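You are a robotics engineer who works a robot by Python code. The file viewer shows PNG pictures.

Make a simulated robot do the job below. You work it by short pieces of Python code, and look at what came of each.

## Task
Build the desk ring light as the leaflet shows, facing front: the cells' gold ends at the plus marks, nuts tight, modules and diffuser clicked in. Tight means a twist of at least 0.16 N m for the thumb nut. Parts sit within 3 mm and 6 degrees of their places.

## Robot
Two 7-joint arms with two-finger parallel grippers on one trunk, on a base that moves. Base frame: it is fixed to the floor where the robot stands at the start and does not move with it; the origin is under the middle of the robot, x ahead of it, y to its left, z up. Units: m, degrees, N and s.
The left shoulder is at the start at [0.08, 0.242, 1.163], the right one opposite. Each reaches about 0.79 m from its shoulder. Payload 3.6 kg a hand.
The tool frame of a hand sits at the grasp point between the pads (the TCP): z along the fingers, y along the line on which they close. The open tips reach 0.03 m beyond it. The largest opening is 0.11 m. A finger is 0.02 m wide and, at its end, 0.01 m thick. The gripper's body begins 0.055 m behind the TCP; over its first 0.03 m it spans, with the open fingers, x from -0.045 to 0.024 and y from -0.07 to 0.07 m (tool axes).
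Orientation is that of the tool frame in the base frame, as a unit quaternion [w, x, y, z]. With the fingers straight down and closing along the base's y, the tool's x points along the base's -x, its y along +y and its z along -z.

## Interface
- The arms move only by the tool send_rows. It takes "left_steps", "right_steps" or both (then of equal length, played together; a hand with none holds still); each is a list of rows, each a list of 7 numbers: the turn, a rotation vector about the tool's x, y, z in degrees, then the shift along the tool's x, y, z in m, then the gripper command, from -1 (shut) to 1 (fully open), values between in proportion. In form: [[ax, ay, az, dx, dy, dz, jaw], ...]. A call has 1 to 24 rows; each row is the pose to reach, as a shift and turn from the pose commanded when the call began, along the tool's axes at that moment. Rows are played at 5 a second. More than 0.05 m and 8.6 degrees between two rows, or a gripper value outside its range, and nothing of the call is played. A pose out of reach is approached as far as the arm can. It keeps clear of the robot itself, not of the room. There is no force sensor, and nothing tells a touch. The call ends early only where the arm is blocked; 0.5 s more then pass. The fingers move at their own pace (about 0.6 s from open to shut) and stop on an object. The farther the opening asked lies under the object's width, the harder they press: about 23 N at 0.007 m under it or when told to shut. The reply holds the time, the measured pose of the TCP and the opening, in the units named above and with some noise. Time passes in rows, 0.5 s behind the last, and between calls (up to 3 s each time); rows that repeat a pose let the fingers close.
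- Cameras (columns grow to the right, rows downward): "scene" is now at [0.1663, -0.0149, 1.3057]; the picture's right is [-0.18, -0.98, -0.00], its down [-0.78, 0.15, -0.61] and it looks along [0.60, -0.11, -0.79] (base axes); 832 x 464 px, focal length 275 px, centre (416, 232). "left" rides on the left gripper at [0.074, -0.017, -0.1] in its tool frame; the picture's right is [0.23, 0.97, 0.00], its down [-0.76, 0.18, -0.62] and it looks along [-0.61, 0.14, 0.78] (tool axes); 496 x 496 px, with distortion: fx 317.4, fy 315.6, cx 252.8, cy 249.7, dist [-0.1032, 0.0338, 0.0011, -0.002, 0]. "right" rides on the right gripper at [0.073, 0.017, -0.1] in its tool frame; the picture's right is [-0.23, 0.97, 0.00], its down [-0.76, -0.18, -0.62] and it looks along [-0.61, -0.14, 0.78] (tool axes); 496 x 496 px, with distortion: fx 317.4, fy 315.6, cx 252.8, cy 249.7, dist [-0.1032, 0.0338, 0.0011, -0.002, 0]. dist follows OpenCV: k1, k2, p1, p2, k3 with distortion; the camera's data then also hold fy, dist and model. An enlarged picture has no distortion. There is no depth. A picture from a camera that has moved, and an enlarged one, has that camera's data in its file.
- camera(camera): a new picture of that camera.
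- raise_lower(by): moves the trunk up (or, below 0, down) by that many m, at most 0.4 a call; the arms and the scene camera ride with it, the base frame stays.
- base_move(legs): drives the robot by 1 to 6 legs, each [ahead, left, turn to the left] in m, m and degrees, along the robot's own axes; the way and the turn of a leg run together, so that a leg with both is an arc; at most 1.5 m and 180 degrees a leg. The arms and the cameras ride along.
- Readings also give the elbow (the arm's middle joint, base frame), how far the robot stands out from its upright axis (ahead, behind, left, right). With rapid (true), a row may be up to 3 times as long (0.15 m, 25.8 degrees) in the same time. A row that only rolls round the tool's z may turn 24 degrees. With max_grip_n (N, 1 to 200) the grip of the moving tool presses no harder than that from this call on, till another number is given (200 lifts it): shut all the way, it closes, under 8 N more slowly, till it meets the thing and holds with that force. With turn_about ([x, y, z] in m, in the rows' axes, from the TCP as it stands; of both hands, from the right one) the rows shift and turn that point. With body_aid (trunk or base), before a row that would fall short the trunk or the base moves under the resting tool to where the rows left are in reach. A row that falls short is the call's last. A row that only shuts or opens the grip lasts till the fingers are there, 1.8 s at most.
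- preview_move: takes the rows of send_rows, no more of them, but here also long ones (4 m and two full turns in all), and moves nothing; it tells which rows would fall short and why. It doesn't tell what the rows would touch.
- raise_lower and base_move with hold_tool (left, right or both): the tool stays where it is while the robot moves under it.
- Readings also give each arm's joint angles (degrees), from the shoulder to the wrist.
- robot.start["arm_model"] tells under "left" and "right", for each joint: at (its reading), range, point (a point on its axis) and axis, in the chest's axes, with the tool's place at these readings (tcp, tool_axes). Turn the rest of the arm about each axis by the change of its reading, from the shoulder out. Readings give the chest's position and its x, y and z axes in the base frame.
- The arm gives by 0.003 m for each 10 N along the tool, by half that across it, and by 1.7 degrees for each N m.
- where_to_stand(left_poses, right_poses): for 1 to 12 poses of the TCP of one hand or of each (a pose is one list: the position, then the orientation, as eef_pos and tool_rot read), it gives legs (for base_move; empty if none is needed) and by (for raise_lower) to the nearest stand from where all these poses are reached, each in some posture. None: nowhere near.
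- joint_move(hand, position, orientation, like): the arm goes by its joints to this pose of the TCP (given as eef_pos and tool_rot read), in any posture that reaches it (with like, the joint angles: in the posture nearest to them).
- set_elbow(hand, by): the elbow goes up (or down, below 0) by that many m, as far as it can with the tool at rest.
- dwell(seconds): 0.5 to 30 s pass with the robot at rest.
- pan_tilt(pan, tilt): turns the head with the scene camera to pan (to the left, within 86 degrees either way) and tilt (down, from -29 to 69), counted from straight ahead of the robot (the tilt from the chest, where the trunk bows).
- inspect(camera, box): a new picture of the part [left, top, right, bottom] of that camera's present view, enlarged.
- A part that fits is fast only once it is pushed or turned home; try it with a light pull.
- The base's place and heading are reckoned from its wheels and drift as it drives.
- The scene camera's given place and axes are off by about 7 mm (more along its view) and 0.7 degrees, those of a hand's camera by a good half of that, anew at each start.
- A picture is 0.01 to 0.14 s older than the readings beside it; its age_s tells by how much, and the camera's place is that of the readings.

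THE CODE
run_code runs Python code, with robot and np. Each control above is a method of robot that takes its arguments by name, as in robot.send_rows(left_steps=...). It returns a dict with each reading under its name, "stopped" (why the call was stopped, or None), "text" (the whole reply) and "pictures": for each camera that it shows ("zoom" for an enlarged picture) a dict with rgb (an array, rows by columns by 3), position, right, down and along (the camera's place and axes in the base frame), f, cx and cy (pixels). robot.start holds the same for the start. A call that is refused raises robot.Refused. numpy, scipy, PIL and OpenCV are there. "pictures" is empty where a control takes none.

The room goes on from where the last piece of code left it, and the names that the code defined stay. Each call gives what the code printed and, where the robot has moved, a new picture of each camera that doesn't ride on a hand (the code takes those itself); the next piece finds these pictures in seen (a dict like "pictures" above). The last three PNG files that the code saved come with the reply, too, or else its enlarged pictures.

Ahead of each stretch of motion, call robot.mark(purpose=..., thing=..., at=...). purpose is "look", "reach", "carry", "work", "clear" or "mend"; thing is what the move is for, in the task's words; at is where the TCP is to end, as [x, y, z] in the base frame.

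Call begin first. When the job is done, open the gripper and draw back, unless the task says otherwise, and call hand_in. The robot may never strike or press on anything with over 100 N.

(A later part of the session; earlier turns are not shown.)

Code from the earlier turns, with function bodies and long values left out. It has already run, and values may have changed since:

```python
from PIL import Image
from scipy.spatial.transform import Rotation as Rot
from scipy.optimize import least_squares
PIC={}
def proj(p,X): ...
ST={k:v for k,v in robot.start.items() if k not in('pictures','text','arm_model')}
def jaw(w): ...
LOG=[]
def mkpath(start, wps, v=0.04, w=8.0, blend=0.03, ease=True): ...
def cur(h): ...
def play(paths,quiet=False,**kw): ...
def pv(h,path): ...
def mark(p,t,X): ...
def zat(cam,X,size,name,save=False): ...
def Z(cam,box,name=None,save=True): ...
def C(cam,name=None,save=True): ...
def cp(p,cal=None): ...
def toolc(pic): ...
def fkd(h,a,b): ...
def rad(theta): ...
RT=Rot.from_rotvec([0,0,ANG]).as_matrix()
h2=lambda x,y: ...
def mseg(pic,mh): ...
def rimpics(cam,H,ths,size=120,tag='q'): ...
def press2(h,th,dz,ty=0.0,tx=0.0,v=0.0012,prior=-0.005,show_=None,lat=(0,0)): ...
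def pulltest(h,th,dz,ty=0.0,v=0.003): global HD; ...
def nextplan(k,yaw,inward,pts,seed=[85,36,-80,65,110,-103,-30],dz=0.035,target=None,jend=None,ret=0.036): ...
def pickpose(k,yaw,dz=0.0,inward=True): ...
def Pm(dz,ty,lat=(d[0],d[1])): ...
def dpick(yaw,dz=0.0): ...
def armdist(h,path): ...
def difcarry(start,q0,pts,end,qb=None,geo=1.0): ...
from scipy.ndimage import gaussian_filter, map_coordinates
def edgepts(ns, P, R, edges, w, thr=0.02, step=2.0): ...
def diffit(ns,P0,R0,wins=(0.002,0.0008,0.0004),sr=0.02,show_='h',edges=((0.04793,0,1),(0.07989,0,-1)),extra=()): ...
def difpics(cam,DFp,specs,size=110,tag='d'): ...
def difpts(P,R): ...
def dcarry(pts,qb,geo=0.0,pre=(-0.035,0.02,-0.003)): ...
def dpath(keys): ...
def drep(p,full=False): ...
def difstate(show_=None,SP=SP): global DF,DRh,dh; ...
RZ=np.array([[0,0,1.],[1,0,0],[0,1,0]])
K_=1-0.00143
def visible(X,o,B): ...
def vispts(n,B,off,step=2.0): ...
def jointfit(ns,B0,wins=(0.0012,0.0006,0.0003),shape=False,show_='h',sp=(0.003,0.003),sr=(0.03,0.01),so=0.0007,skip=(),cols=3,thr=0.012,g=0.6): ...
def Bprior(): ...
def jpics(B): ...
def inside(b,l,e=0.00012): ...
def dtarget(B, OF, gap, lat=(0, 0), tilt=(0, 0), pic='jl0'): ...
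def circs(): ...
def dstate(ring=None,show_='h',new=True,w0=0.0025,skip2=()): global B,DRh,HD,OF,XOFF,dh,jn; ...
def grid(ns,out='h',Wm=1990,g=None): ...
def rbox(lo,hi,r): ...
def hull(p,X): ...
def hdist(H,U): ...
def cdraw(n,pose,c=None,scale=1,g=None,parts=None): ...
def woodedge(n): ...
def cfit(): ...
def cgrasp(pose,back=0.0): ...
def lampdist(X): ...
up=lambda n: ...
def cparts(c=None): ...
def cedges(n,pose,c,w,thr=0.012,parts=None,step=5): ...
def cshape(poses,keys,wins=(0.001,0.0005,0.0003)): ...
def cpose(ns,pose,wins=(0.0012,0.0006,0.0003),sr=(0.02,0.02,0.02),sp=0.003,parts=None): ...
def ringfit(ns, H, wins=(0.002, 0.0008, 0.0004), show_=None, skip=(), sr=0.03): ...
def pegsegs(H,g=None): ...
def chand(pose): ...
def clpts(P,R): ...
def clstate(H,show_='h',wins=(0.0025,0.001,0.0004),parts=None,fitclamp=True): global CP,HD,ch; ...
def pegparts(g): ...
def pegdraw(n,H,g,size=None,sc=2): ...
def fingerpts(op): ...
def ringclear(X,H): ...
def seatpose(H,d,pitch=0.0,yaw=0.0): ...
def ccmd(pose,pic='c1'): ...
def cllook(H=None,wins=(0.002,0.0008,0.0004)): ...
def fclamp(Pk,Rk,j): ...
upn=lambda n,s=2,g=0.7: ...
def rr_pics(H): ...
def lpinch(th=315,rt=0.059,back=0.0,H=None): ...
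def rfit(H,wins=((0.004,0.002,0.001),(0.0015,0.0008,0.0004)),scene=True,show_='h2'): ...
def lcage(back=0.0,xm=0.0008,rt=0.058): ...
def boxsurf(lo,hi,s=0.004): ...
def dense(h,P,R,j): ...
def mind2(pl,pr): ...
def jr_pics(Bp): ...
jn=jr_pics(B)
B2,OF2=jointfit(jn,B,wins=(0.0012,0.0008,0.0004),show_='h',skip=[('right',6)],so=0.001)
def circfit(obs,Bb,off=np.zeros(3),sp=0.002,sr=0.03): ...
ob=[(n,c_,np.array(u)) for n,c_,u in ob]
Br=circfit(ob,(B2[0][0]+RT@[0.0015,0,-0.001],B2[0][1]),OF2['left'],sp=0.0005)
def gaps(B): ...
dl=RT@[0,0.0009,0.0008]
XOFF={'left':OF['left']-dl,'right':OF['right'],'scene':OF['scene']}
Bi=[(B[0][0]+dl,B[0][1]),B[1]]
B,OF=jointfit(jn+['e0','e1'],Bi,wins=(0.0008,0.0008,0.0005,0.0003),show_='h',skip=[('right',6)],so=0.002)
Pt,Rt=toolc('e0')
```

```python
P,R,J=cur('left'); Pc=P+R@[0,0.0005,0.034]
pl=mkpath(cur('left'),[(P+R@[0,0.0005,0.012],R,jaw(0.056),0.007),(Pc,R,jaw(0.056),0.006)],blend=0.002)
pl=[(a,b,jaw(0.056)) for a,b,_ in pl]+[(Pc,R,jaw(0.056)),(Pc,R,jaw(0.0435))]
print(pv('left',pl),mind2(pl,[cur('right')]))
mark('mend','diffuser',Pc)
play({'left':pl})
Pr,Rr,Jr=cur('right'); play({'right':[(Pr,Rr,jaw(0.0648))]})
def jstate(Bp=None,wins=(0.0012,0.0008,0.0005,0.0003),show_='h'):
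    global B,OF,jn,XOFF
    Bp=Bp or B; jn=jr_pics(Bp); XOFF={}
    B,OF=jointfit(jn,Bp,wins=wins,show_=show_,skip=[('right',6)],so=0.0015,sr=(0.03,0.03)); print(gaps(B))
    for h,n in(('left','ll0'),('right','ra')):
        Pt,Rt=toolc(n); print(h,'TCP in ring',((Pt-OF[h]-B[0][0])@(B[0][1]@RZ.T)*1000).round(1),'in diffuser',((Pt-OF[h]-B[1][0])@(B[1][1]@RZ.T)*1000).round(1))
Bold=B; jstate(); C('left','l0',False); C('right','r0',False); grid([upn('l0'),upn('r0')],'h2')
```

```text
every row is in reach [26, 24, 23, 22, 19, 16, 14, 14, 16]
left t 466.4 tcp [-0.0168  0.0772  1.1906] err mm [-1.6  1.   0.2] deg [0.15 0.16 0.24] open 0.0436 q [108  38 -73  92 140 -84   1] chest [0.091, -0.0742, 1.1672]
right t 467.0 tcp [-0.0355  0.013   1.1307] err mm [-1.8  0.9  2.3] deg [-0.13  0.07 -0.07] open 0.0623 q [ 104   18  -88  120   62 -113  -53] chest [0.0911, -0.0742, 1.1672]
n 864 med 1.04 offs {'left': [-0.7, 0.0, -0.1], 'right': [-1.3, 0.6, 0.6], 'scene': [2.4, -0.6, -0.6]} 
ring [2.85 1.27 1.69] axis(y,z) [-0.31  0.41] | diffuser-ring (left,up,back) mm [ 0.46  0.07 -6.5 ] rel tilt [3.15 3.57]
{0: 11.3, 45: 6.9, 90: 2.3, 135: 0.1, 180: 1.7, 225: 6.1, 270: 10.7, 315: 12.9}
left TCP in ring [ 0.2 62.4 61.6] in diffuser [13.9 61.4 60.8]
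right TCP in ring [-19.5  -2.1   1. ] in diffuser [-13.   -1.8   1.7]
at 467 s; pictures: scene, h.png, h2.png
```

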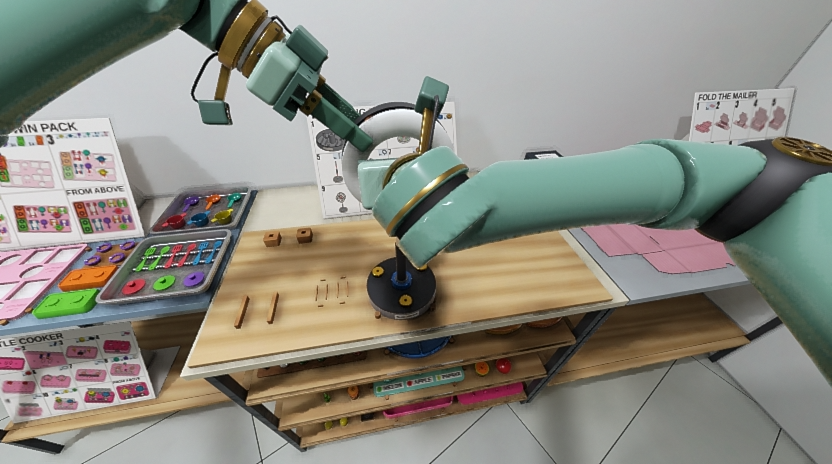

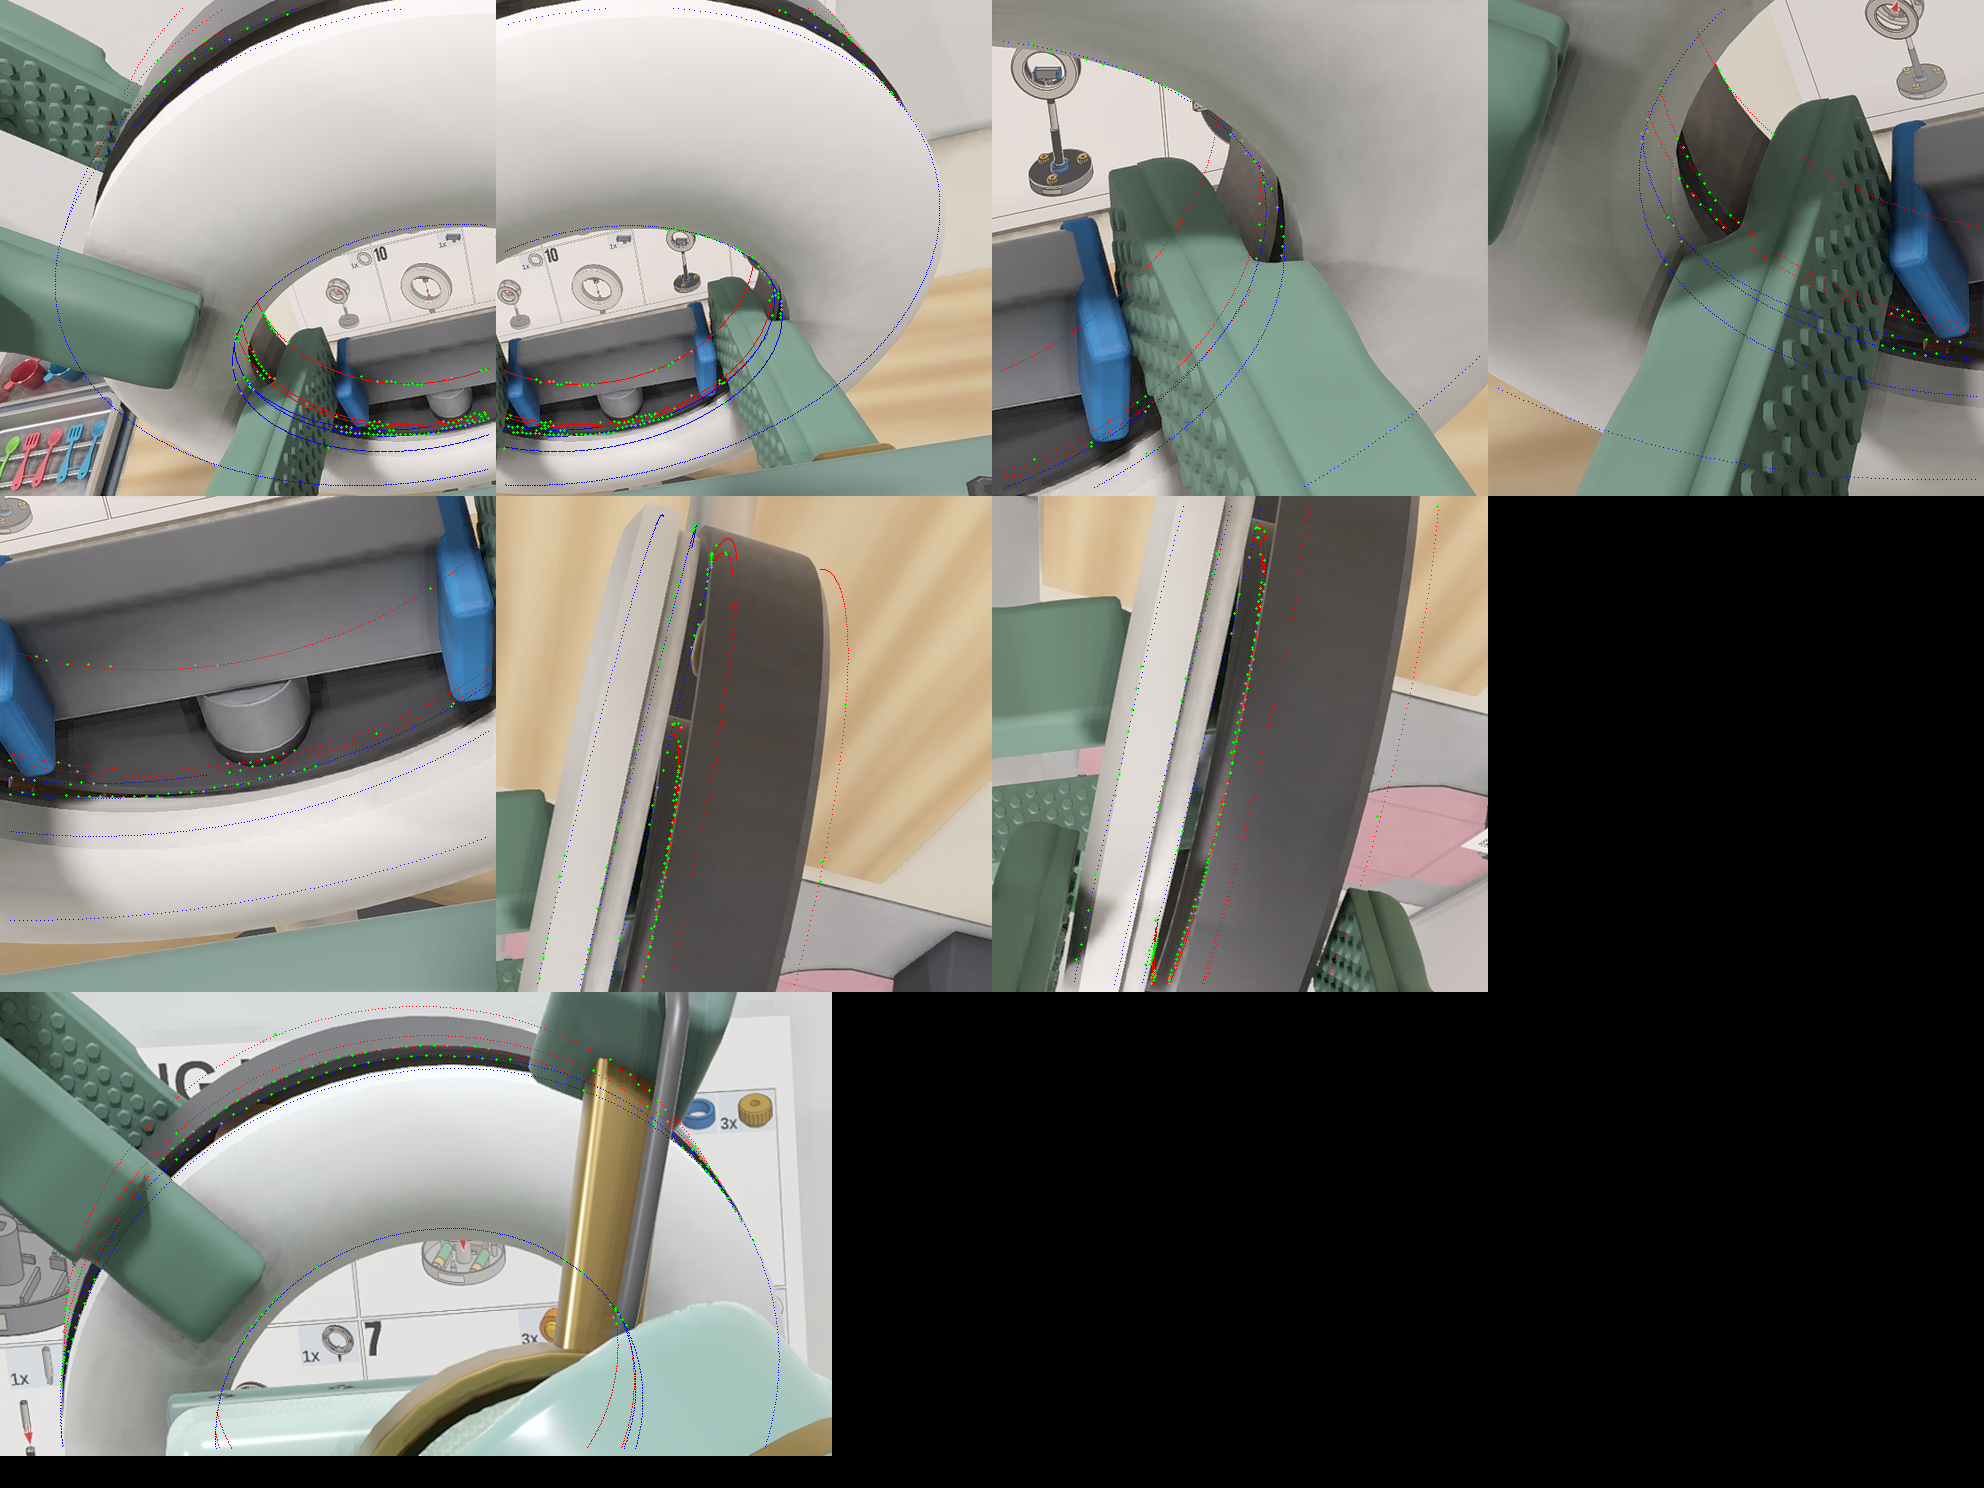

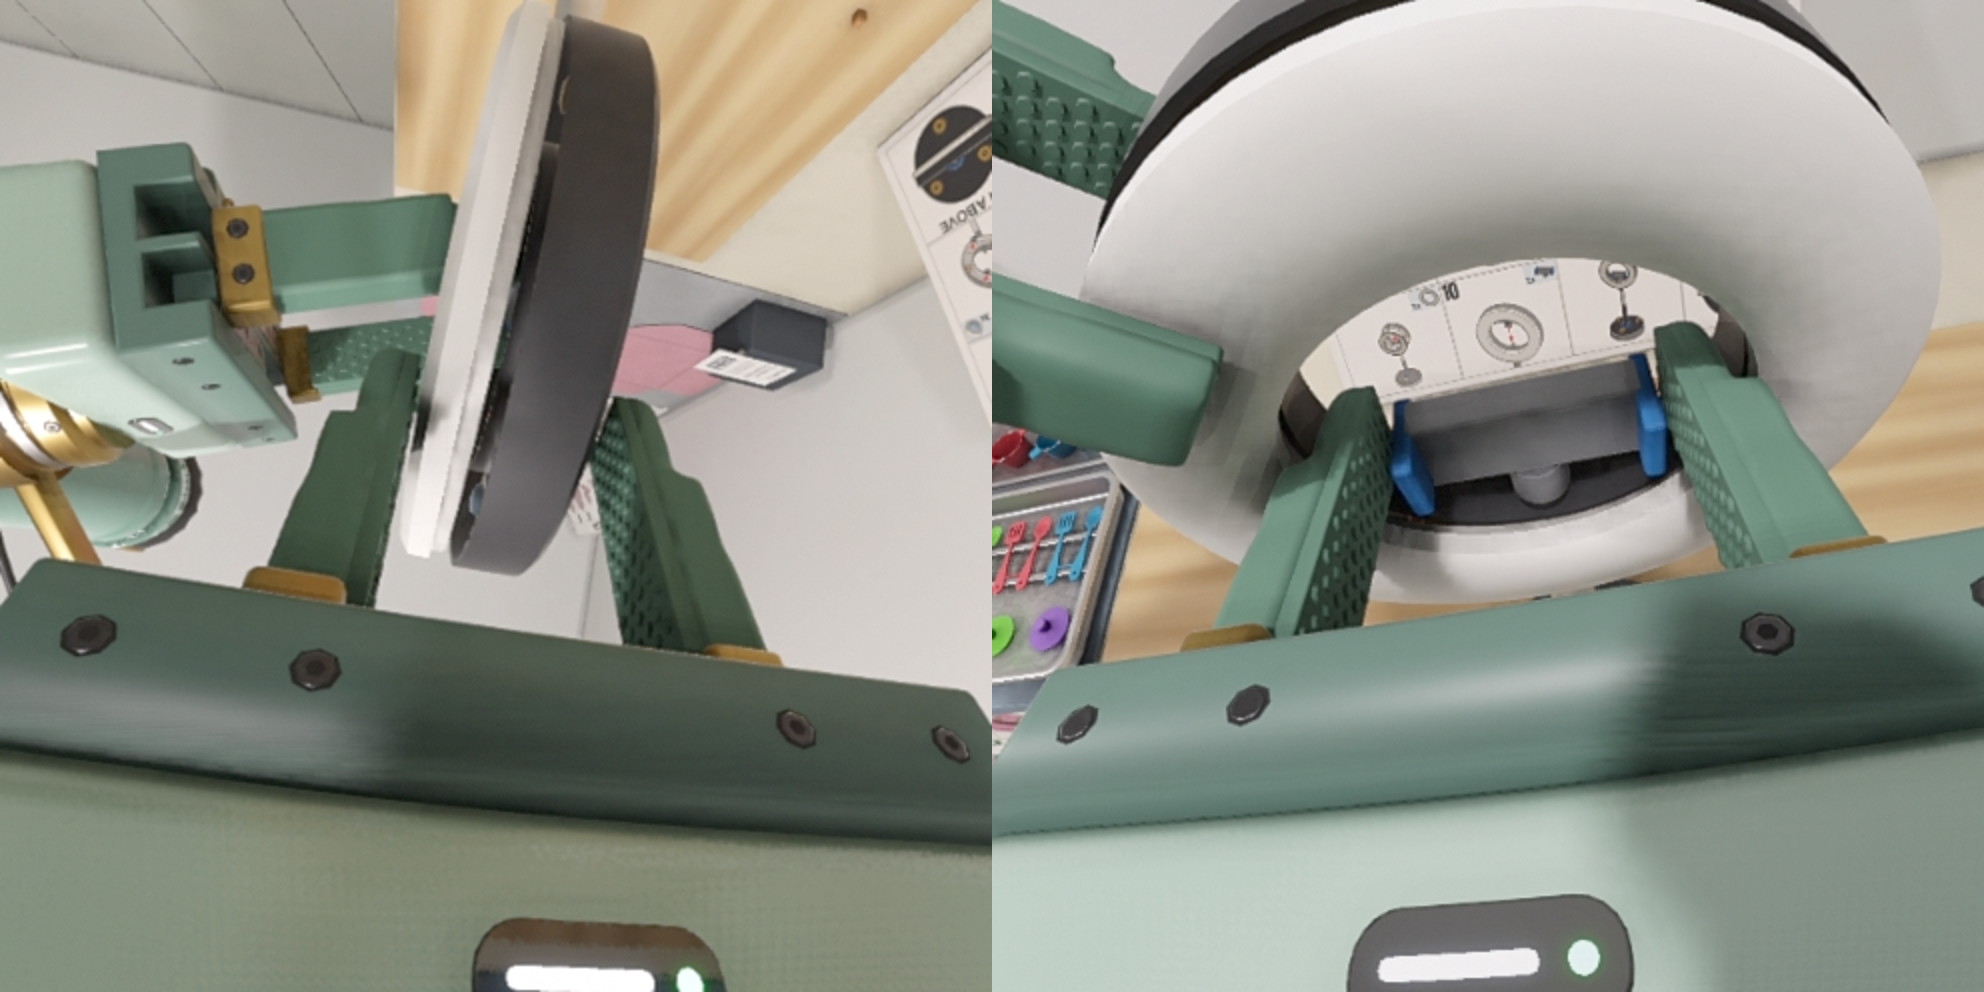

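```python
from scipy.optimize import differential_evolution
def gsearch(ns,Bp,rng_=(0.005,0.004,0.004,0.06),sig=2.0,it=45,bodies=(0,1)):
    Bp=list(Bp); J={}; Cc=np.array(circs())
    for n in ns:
        im=PIC[n]['rgb'].astype(float); gs=[np.gradient(gaussian_filter(np.log(im[...,c]+15),1.0)) for c in range(3)]
        msk=gaussian_filter((((im[...,1]-im[...,0])/(im[...,1]+8))>0.14).astype(float),2)<0.1
        xx=sum(g[1]**2 for g in gs)/3; xy=sum(g[0]*g[1] for g in gs)/3; yy=sum(g[0]**2 for g in gs)/3; m=np.sqrt(xx+yy)+1e-9; w=np.tanh(m/0.04)/m**2*msk
        J[n]=[gaussian_filter(k*w,sig) for k in(xx-yy,2*xy)]
    for b in bodies:
        V=[]
        for n in ns:
            v=[k for k in vispts(n,Bp,np.zeros(3),3.0) if Cc[k[0],0]==b and not(PIC[n]['cam']=='right' and k[0]==6)]
            if not v: continue
            ci=np.array([k[0] for k in v]); a=np.array([k[1] for k in v]); nr=np.array([k[3] for k in v]); p=cp(n)
            V.append((np.c_[Cc[ci,1]*K_*np.cos(a),Cc[ci,1]*K_*np.sin(a),Cc[ci,2]],nr[:,0]**2-nr[:,1]**2,2*nr[:,0]*nr[:,1],p,J[n]))
        un=lambda x:(Bp[b][0]+RT@x[:3],Bp[b][1]@Rot.from_rotvec([x[3],x[4],0]).as_matrix())
        def f(x):
            P,R=un(x); s=0
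            for l,c2,s2,p,Jn in V:
                U=proj(p,P+l@R.T).T[::-1]; s+=(c2*map_coordinates(Jn[0],U,order=1)+s2*map_coordinates(Jn[1],U,order=1)).sum()
            return -s
        r=differential_evolution(f,[(-k,k) for k in(*rng_,rng_[3])],maxiter=it,popsize=14,seed=1,polish=False,tol=1e-4,x0=np.zeros(5)); Bp[b]=un(r.x); print(b,(r.x*[1000,1000,1000,57.3,57.3]).round(1),round(-r.fun),round(-f(np.zeros(5))))
    return Bp
Bi=gsearch(jn,Bold); Bi=gsearch(jn,Bi,(0.002,0.002,0.002,0.025),sig=1.5,it=30)
XOFF={}; B,OF=jointfit(jn,Bi,wins=(0.001,0.0007,0.0005,0.0003),show_='h',skip=[('right',6)],so=0.0015,sr=(0.03,0.03)); print(gaps(B))
def rels():
    for h,n in(('left','ll0'),('right','ra')):
        Pt,Rt=toolc(n); print(h,'TCP in ring',((Pt-OF[h]-B[0][0])@(B[0][1]@RZ.T)*1000).round(1),'in diffuser',((Pt-OF[h]-B[1][0])@(B[1][1]@RZ.T)*1000).round(1))
    Pt,Rt=toolc('ll0'); print('ring back / dome front in left tool',[((B[b][0]+OF['left']+B[b][1]@RZ.T@(rad(315)*0.064+[z,0,0])-Pt)@Rt*1000).round(1) for b,z in((0,0.0205),(1,-0.009))])
rels(); print(robot.camera(camera='right')['right_opening'])
```

```text
0 [-2.9 -0.5 -0.9  0.3 -0.2] 376 376
1 [-1.3 -2.1 -1.9  1.  -0.2] 301 301
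0 [ 0.1  0.   0.  -0.1  0.1] 407 407
1 [-0.1 -0.   0.   0.  -0. ] 349 349
n 1704 med 0.41 offs {'left': [0.0, 0.8, -0.3], 'right': [0.6, -0.5, 0.0], 'scene': [-0.9, -0.2, 0.3]} 
ring [-1.22  0.78  1.08] axis(y,z) [ 0.32 -0.  ] | diffuser-ring (left,up,back) mm [-0.09 -1.2  -4.48] rel tilt [2.13 2.17]
{0: 7.4, 45: 4.5, 90: 1.6, 135: 0.4, 180: 1.6, 225: 4.4, 270: 7.3, 315: 8.6}
left TCP in ring [ 3.8 62.  62.4] in diffuser [13.  61.7 63.3]
right TCP in ring [-17.3  -0.3   2. ] in diffuser [-12.7   0.3   3.7]
ring back / dome front in left tool [array([ 0.2, 16.8, 23.9]), array([  1. , -20.6,  25.6])]
Traceback (most recent call last):
  File "code315", line 30, in <module>
    rels(); print(robot.camera(camera='right')['right_opening'])
                  ~~~~~~~~~~~~~~~~~~~~~~~~~~~~^^^^^^^^^^^^^^^^^
KeyError: 'right_opening'
at 467 s; pictures: h.png
```

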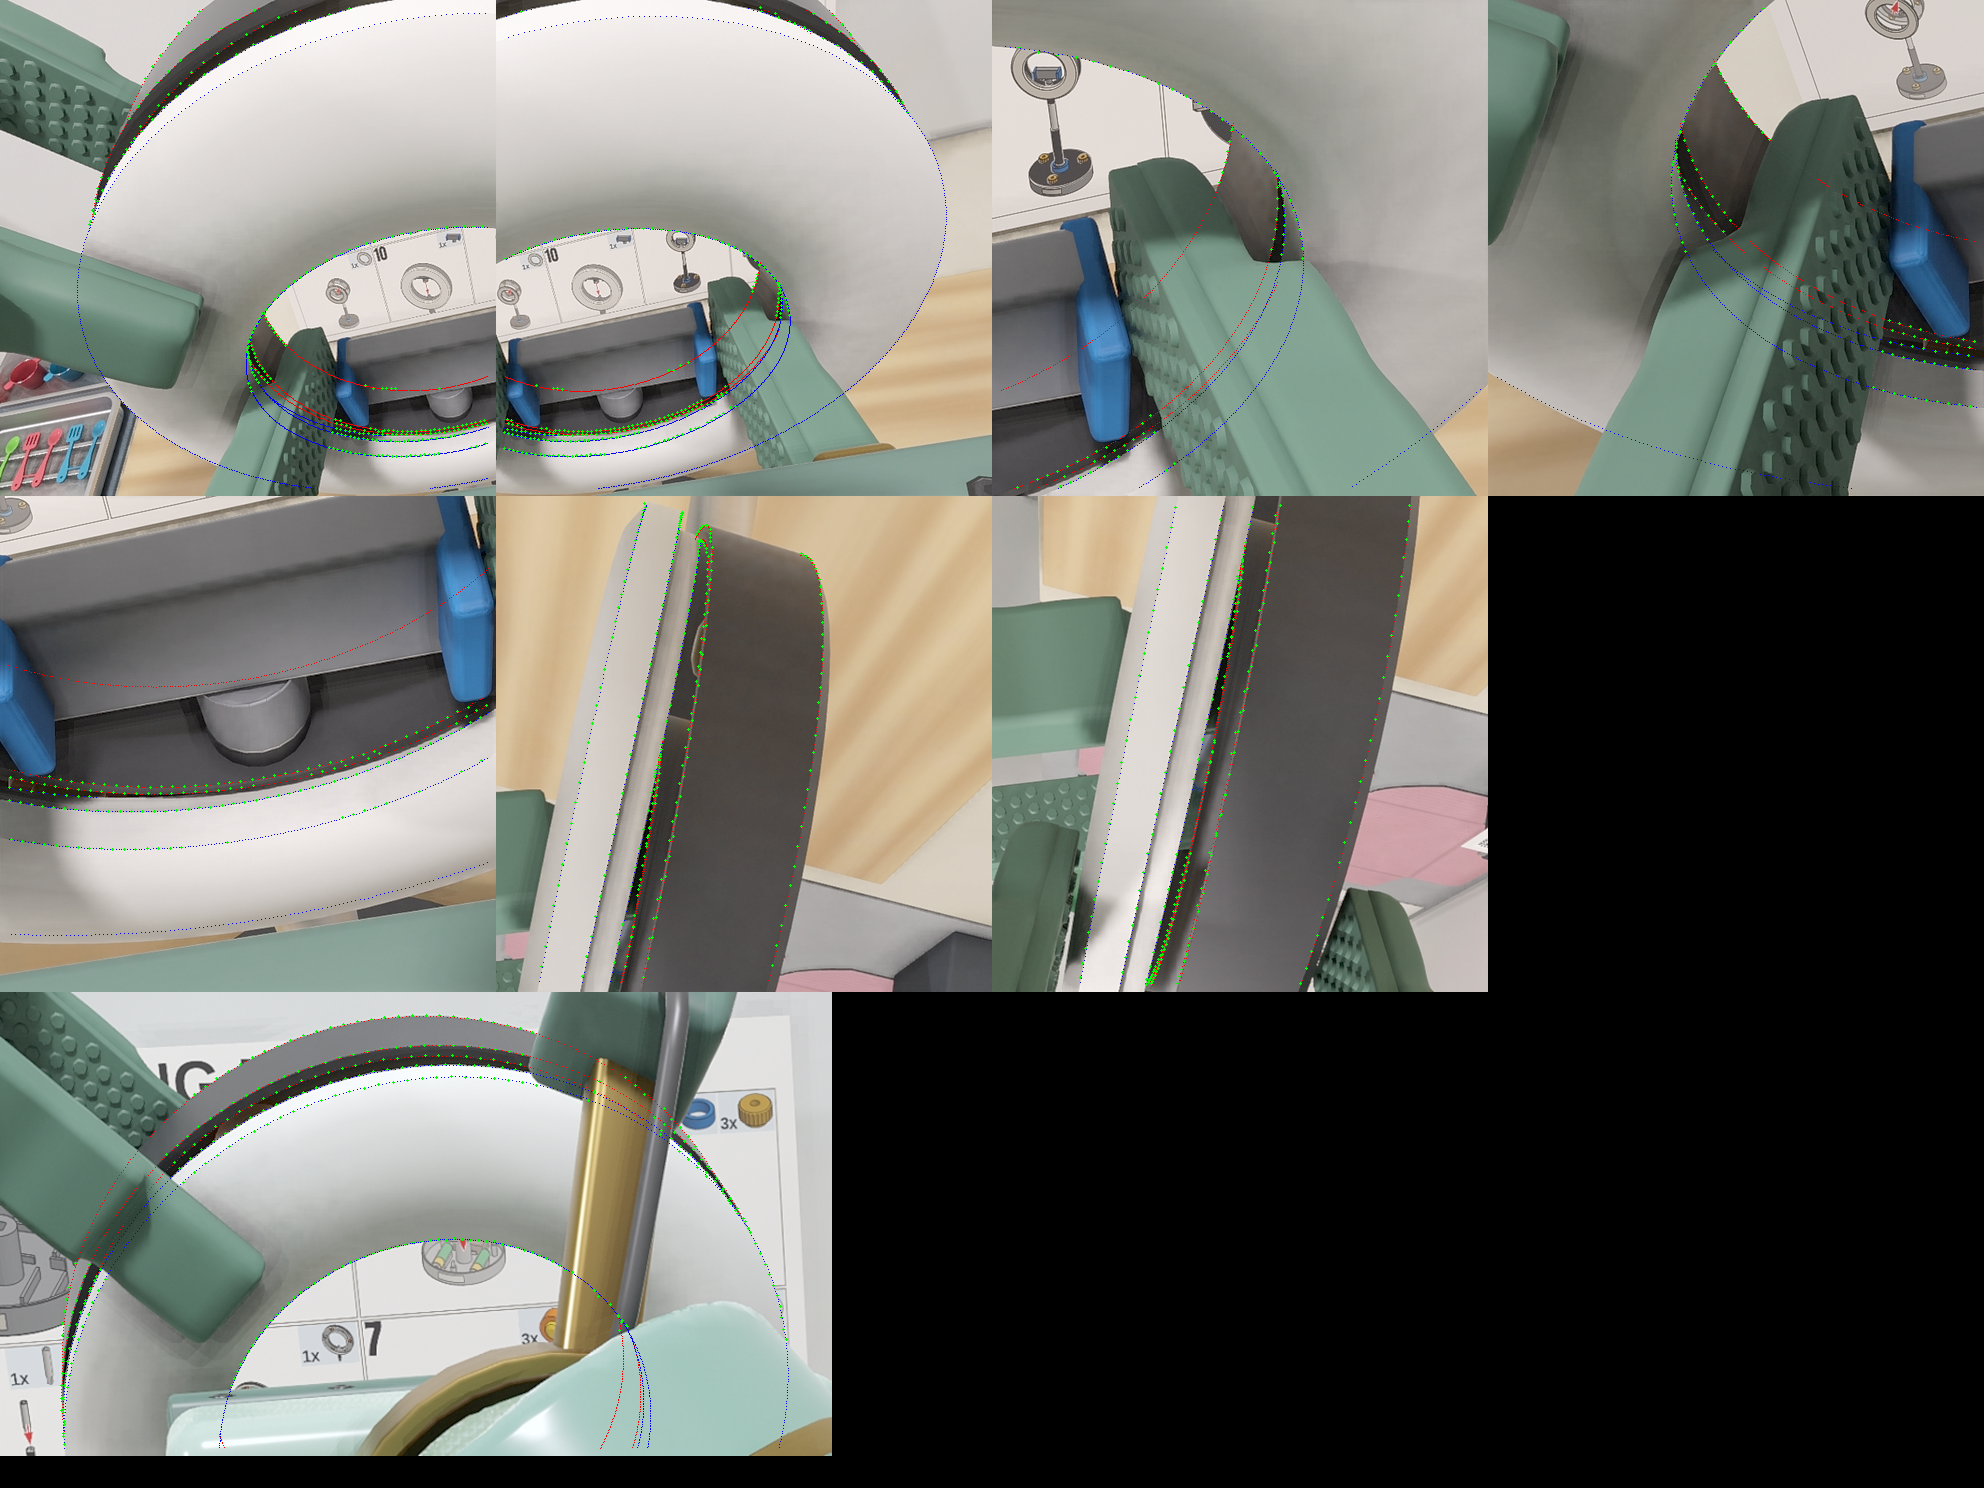

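```python
P,R,J=cur('left'); Pc=P+R@[0,0.0021,0]
mark('mend','diffuser',Pc)
play({'left':[(P+R@[0,0.001,0],R,J),(Pc,R,J),(Pc,R,-1.0),(Pc,R,-1.0),(Pc,R,-1.0)]},max_grip_n=7)
print(ST['right_opening'])
Bp=[B[0],(B[0][0]-B[0][1][:,2]*0.001,B[0][1])]; jn=jr_pics(Bp)
Bi=gsearch(jn,Bp,(0.004,0.002,0.002,0.04),it=35)
XOFF={}; B,OF=jointfit(jn,Bi,wins=(0.001,0.0007,0.0005,0.0003),show_='h',skip=[('right',6)],so=0.0015,sr=(0.03,0.03)); print(gaps(B)); rels()
```

```text
left t 473.6 tcp [-0.0131  0.0763  1.1904] err mm [-0.1  0.1 -0. ] deg [-0.03  0.1   0.17] open 0.0286 q [108  38 -72  91 140 -84   1] chest [0.0908, -0.0741, 1.1672]
0.0647
0 [ 0.3 -0.7 -0.  -0.3 -0.2] 267 267
1 [ 1.3 -0.7  0.1 -0.2 -0.1] 272 272
n 1307 med 0.4 offs {'left': [0.1, 0.4, 0.0], 'right': [0.6, -0.3, -0.0], 'scene': [-1.0, 0.0, 0.1]} 
ring [-1.41  0.4   1.26] axis(y,z) [0.05 0.1 ] | diffuser-ring (left,up,back) mm [-0.01 -0.01 -0.01] rel tilt [-0. -0.]
{0: 0.0, 45: 0.0, 90: 0.0, 135: 0.0, 180: 0.0, 225: 0.0, 270: 0.0, 315: 0.0}
left TCP in ring [ 5.6 61.9 63. ] in diffuser [ 5.6 61.9 63. ]
right TCP in ring [-17.2   0.1   1.4] in diffuser [-17.2   0.1   1.4]
ring back / dome front in left tool [array([ 0.7, 14.9, 24.2]), array([  0.8, -14.6,  24.3])]
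at 475 s; pictures: scene, h.png
```

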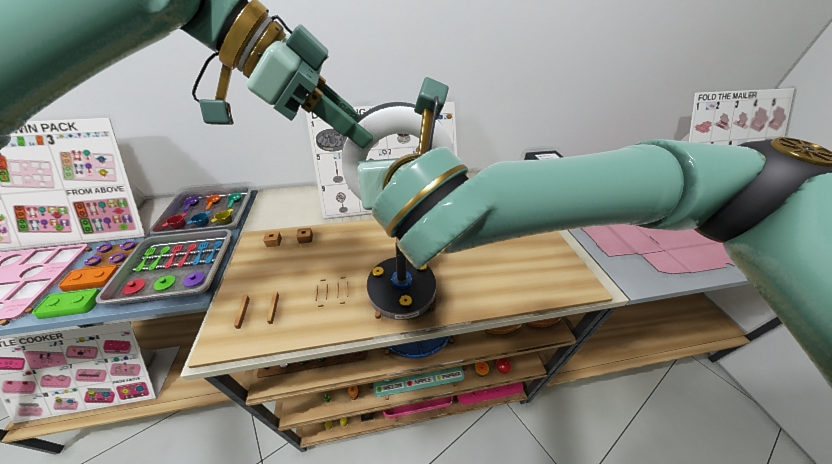

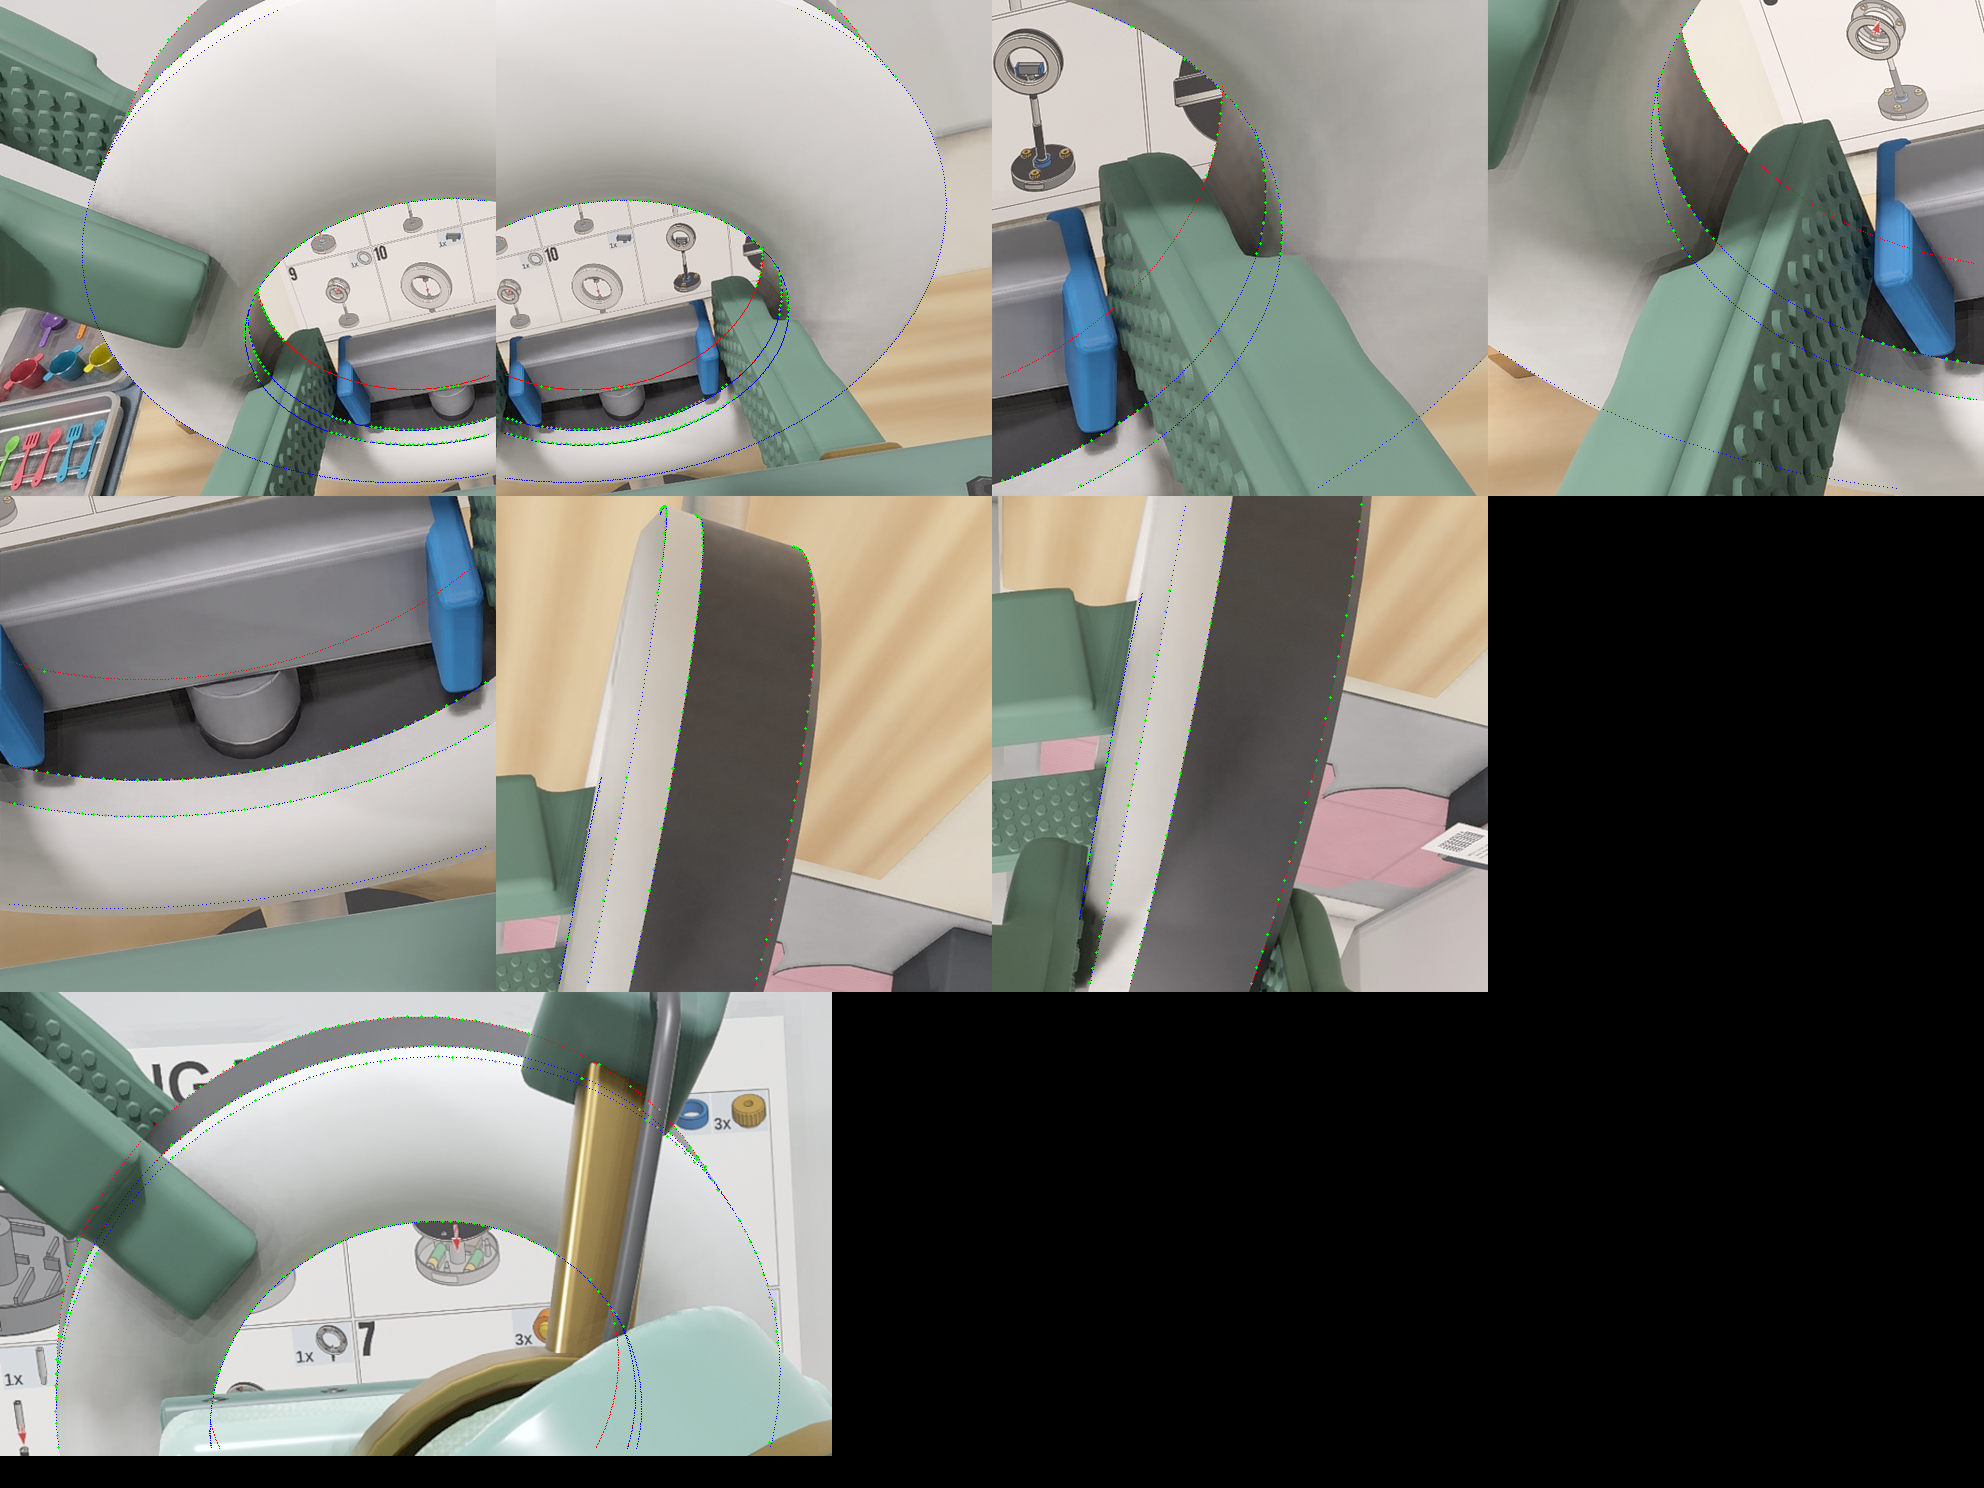

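```python
P,R,J=cur('left'); play({'left':[(P,R,-1.0)]*2},max_grip_n=200)
HD=(B[0][0]+OF['right'],B[0][1]@RZ.T)
Pr,Rr,Jr=cur('right'); bx=-HD[1][:,0]
p1=mkpath((Pr,Rr,Jr),[(Pr+bx*0.012+[0,0,0.0008],Rr,Jr,0.004),(Pr+bx*0.042+[0,0,0.002],Rr,Jr,0.008)],blend=0.004)
Pt,Rt=toolc('ra'); print([round(1000*float(ringclear(Pk+Pt-Pr+fingerpts(0.0648)@Rt.T,HD)),1) for Pk,Rk,j in p1],mind2([cur('left')],p1),pv('right',p1))
mark('clear','phone clamp',p1[-1][0])
play({'right':p1}); print(ST['left_opening'],fkd('left',LOG[-2],LOG[-1]).round(2))
HD=rfit(HD,wins=((0.002,0.001,0.0004),),scene=False)
def clcheck(H,cam='right',size=150):
    Cq=seatpose(H,(0,0,0),0,0); zat(cam,Cq[0]+[0,0,0.018],size,'c1')
    CP=cpose(['c1'],Cq,wins=(0.0015,0.0008,0.0004),sr=(0.01,0.01,0.04),sp=0.001,parts=['jl','jr','sock'])
    print('socket - seat',((CP[0]-Cq[0])@H[1]*1000).round(2),'rel rot',np.degrees(Rot.from_matrix(H[1].T@CP[1]).as_rotvec()).round(2)); return Cq,CP
Cq,CP=clcheck(HD); grid([cdraw('c1',Cq,scale=2,g=0.7),Image.fromarray(C('right')['rgb']).resize((992,992))])
```

```text
left t 477.3 tcp [-0.0133  0.0765  1.1897] err mm [-0.2  0.3 -0.7] deg [-0.05  0.07  0.08] open 0.0281 q [108  38 -72  91 140 -84   1] chest [0.0909, -0.074, 1.1672]
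[1.7, 1.8, 1.9, 3.0, 6.1, 11.8, 18.9, 22.1] [20, 21, 22, 24, 27, 29, 32, 33] every row is in reach
right t 479.6 tcp [-0.0767  0.0133  1.1306] err mm [-1.   1.3  0.2] deg [-0.08  0.08  0.24] open 0.0647 q [ 106   18  -88  129   70 -124  -43] chest [0.0929, -0.0737, 1.1679]
0.0281 [-0.8  -0.8   1.64]
ringfit n 1574 med 0.32 ring [-1.76  0.56  0.99] [ 0.01 -0.    0.23]
TCP in ring [-58.2  -1.2   3. ] [-0.03  0.06  0.24]
clamp n {'jl': 50, 'jr': 52, 'sock': 34} med 0.46 table [-0.0086  0.0134  1.0839] [-0.36  0.2   0.13] TCP in clamp [-68.62  -1.14  46.88] [ 0.31 -0.13  0.32]
socket - seat [ 0.38 -0.44 -0.01] rel rot [-0.37  0.21 -0.1 ]
at 484 s; pictures: scene, h2.png, h.png
```

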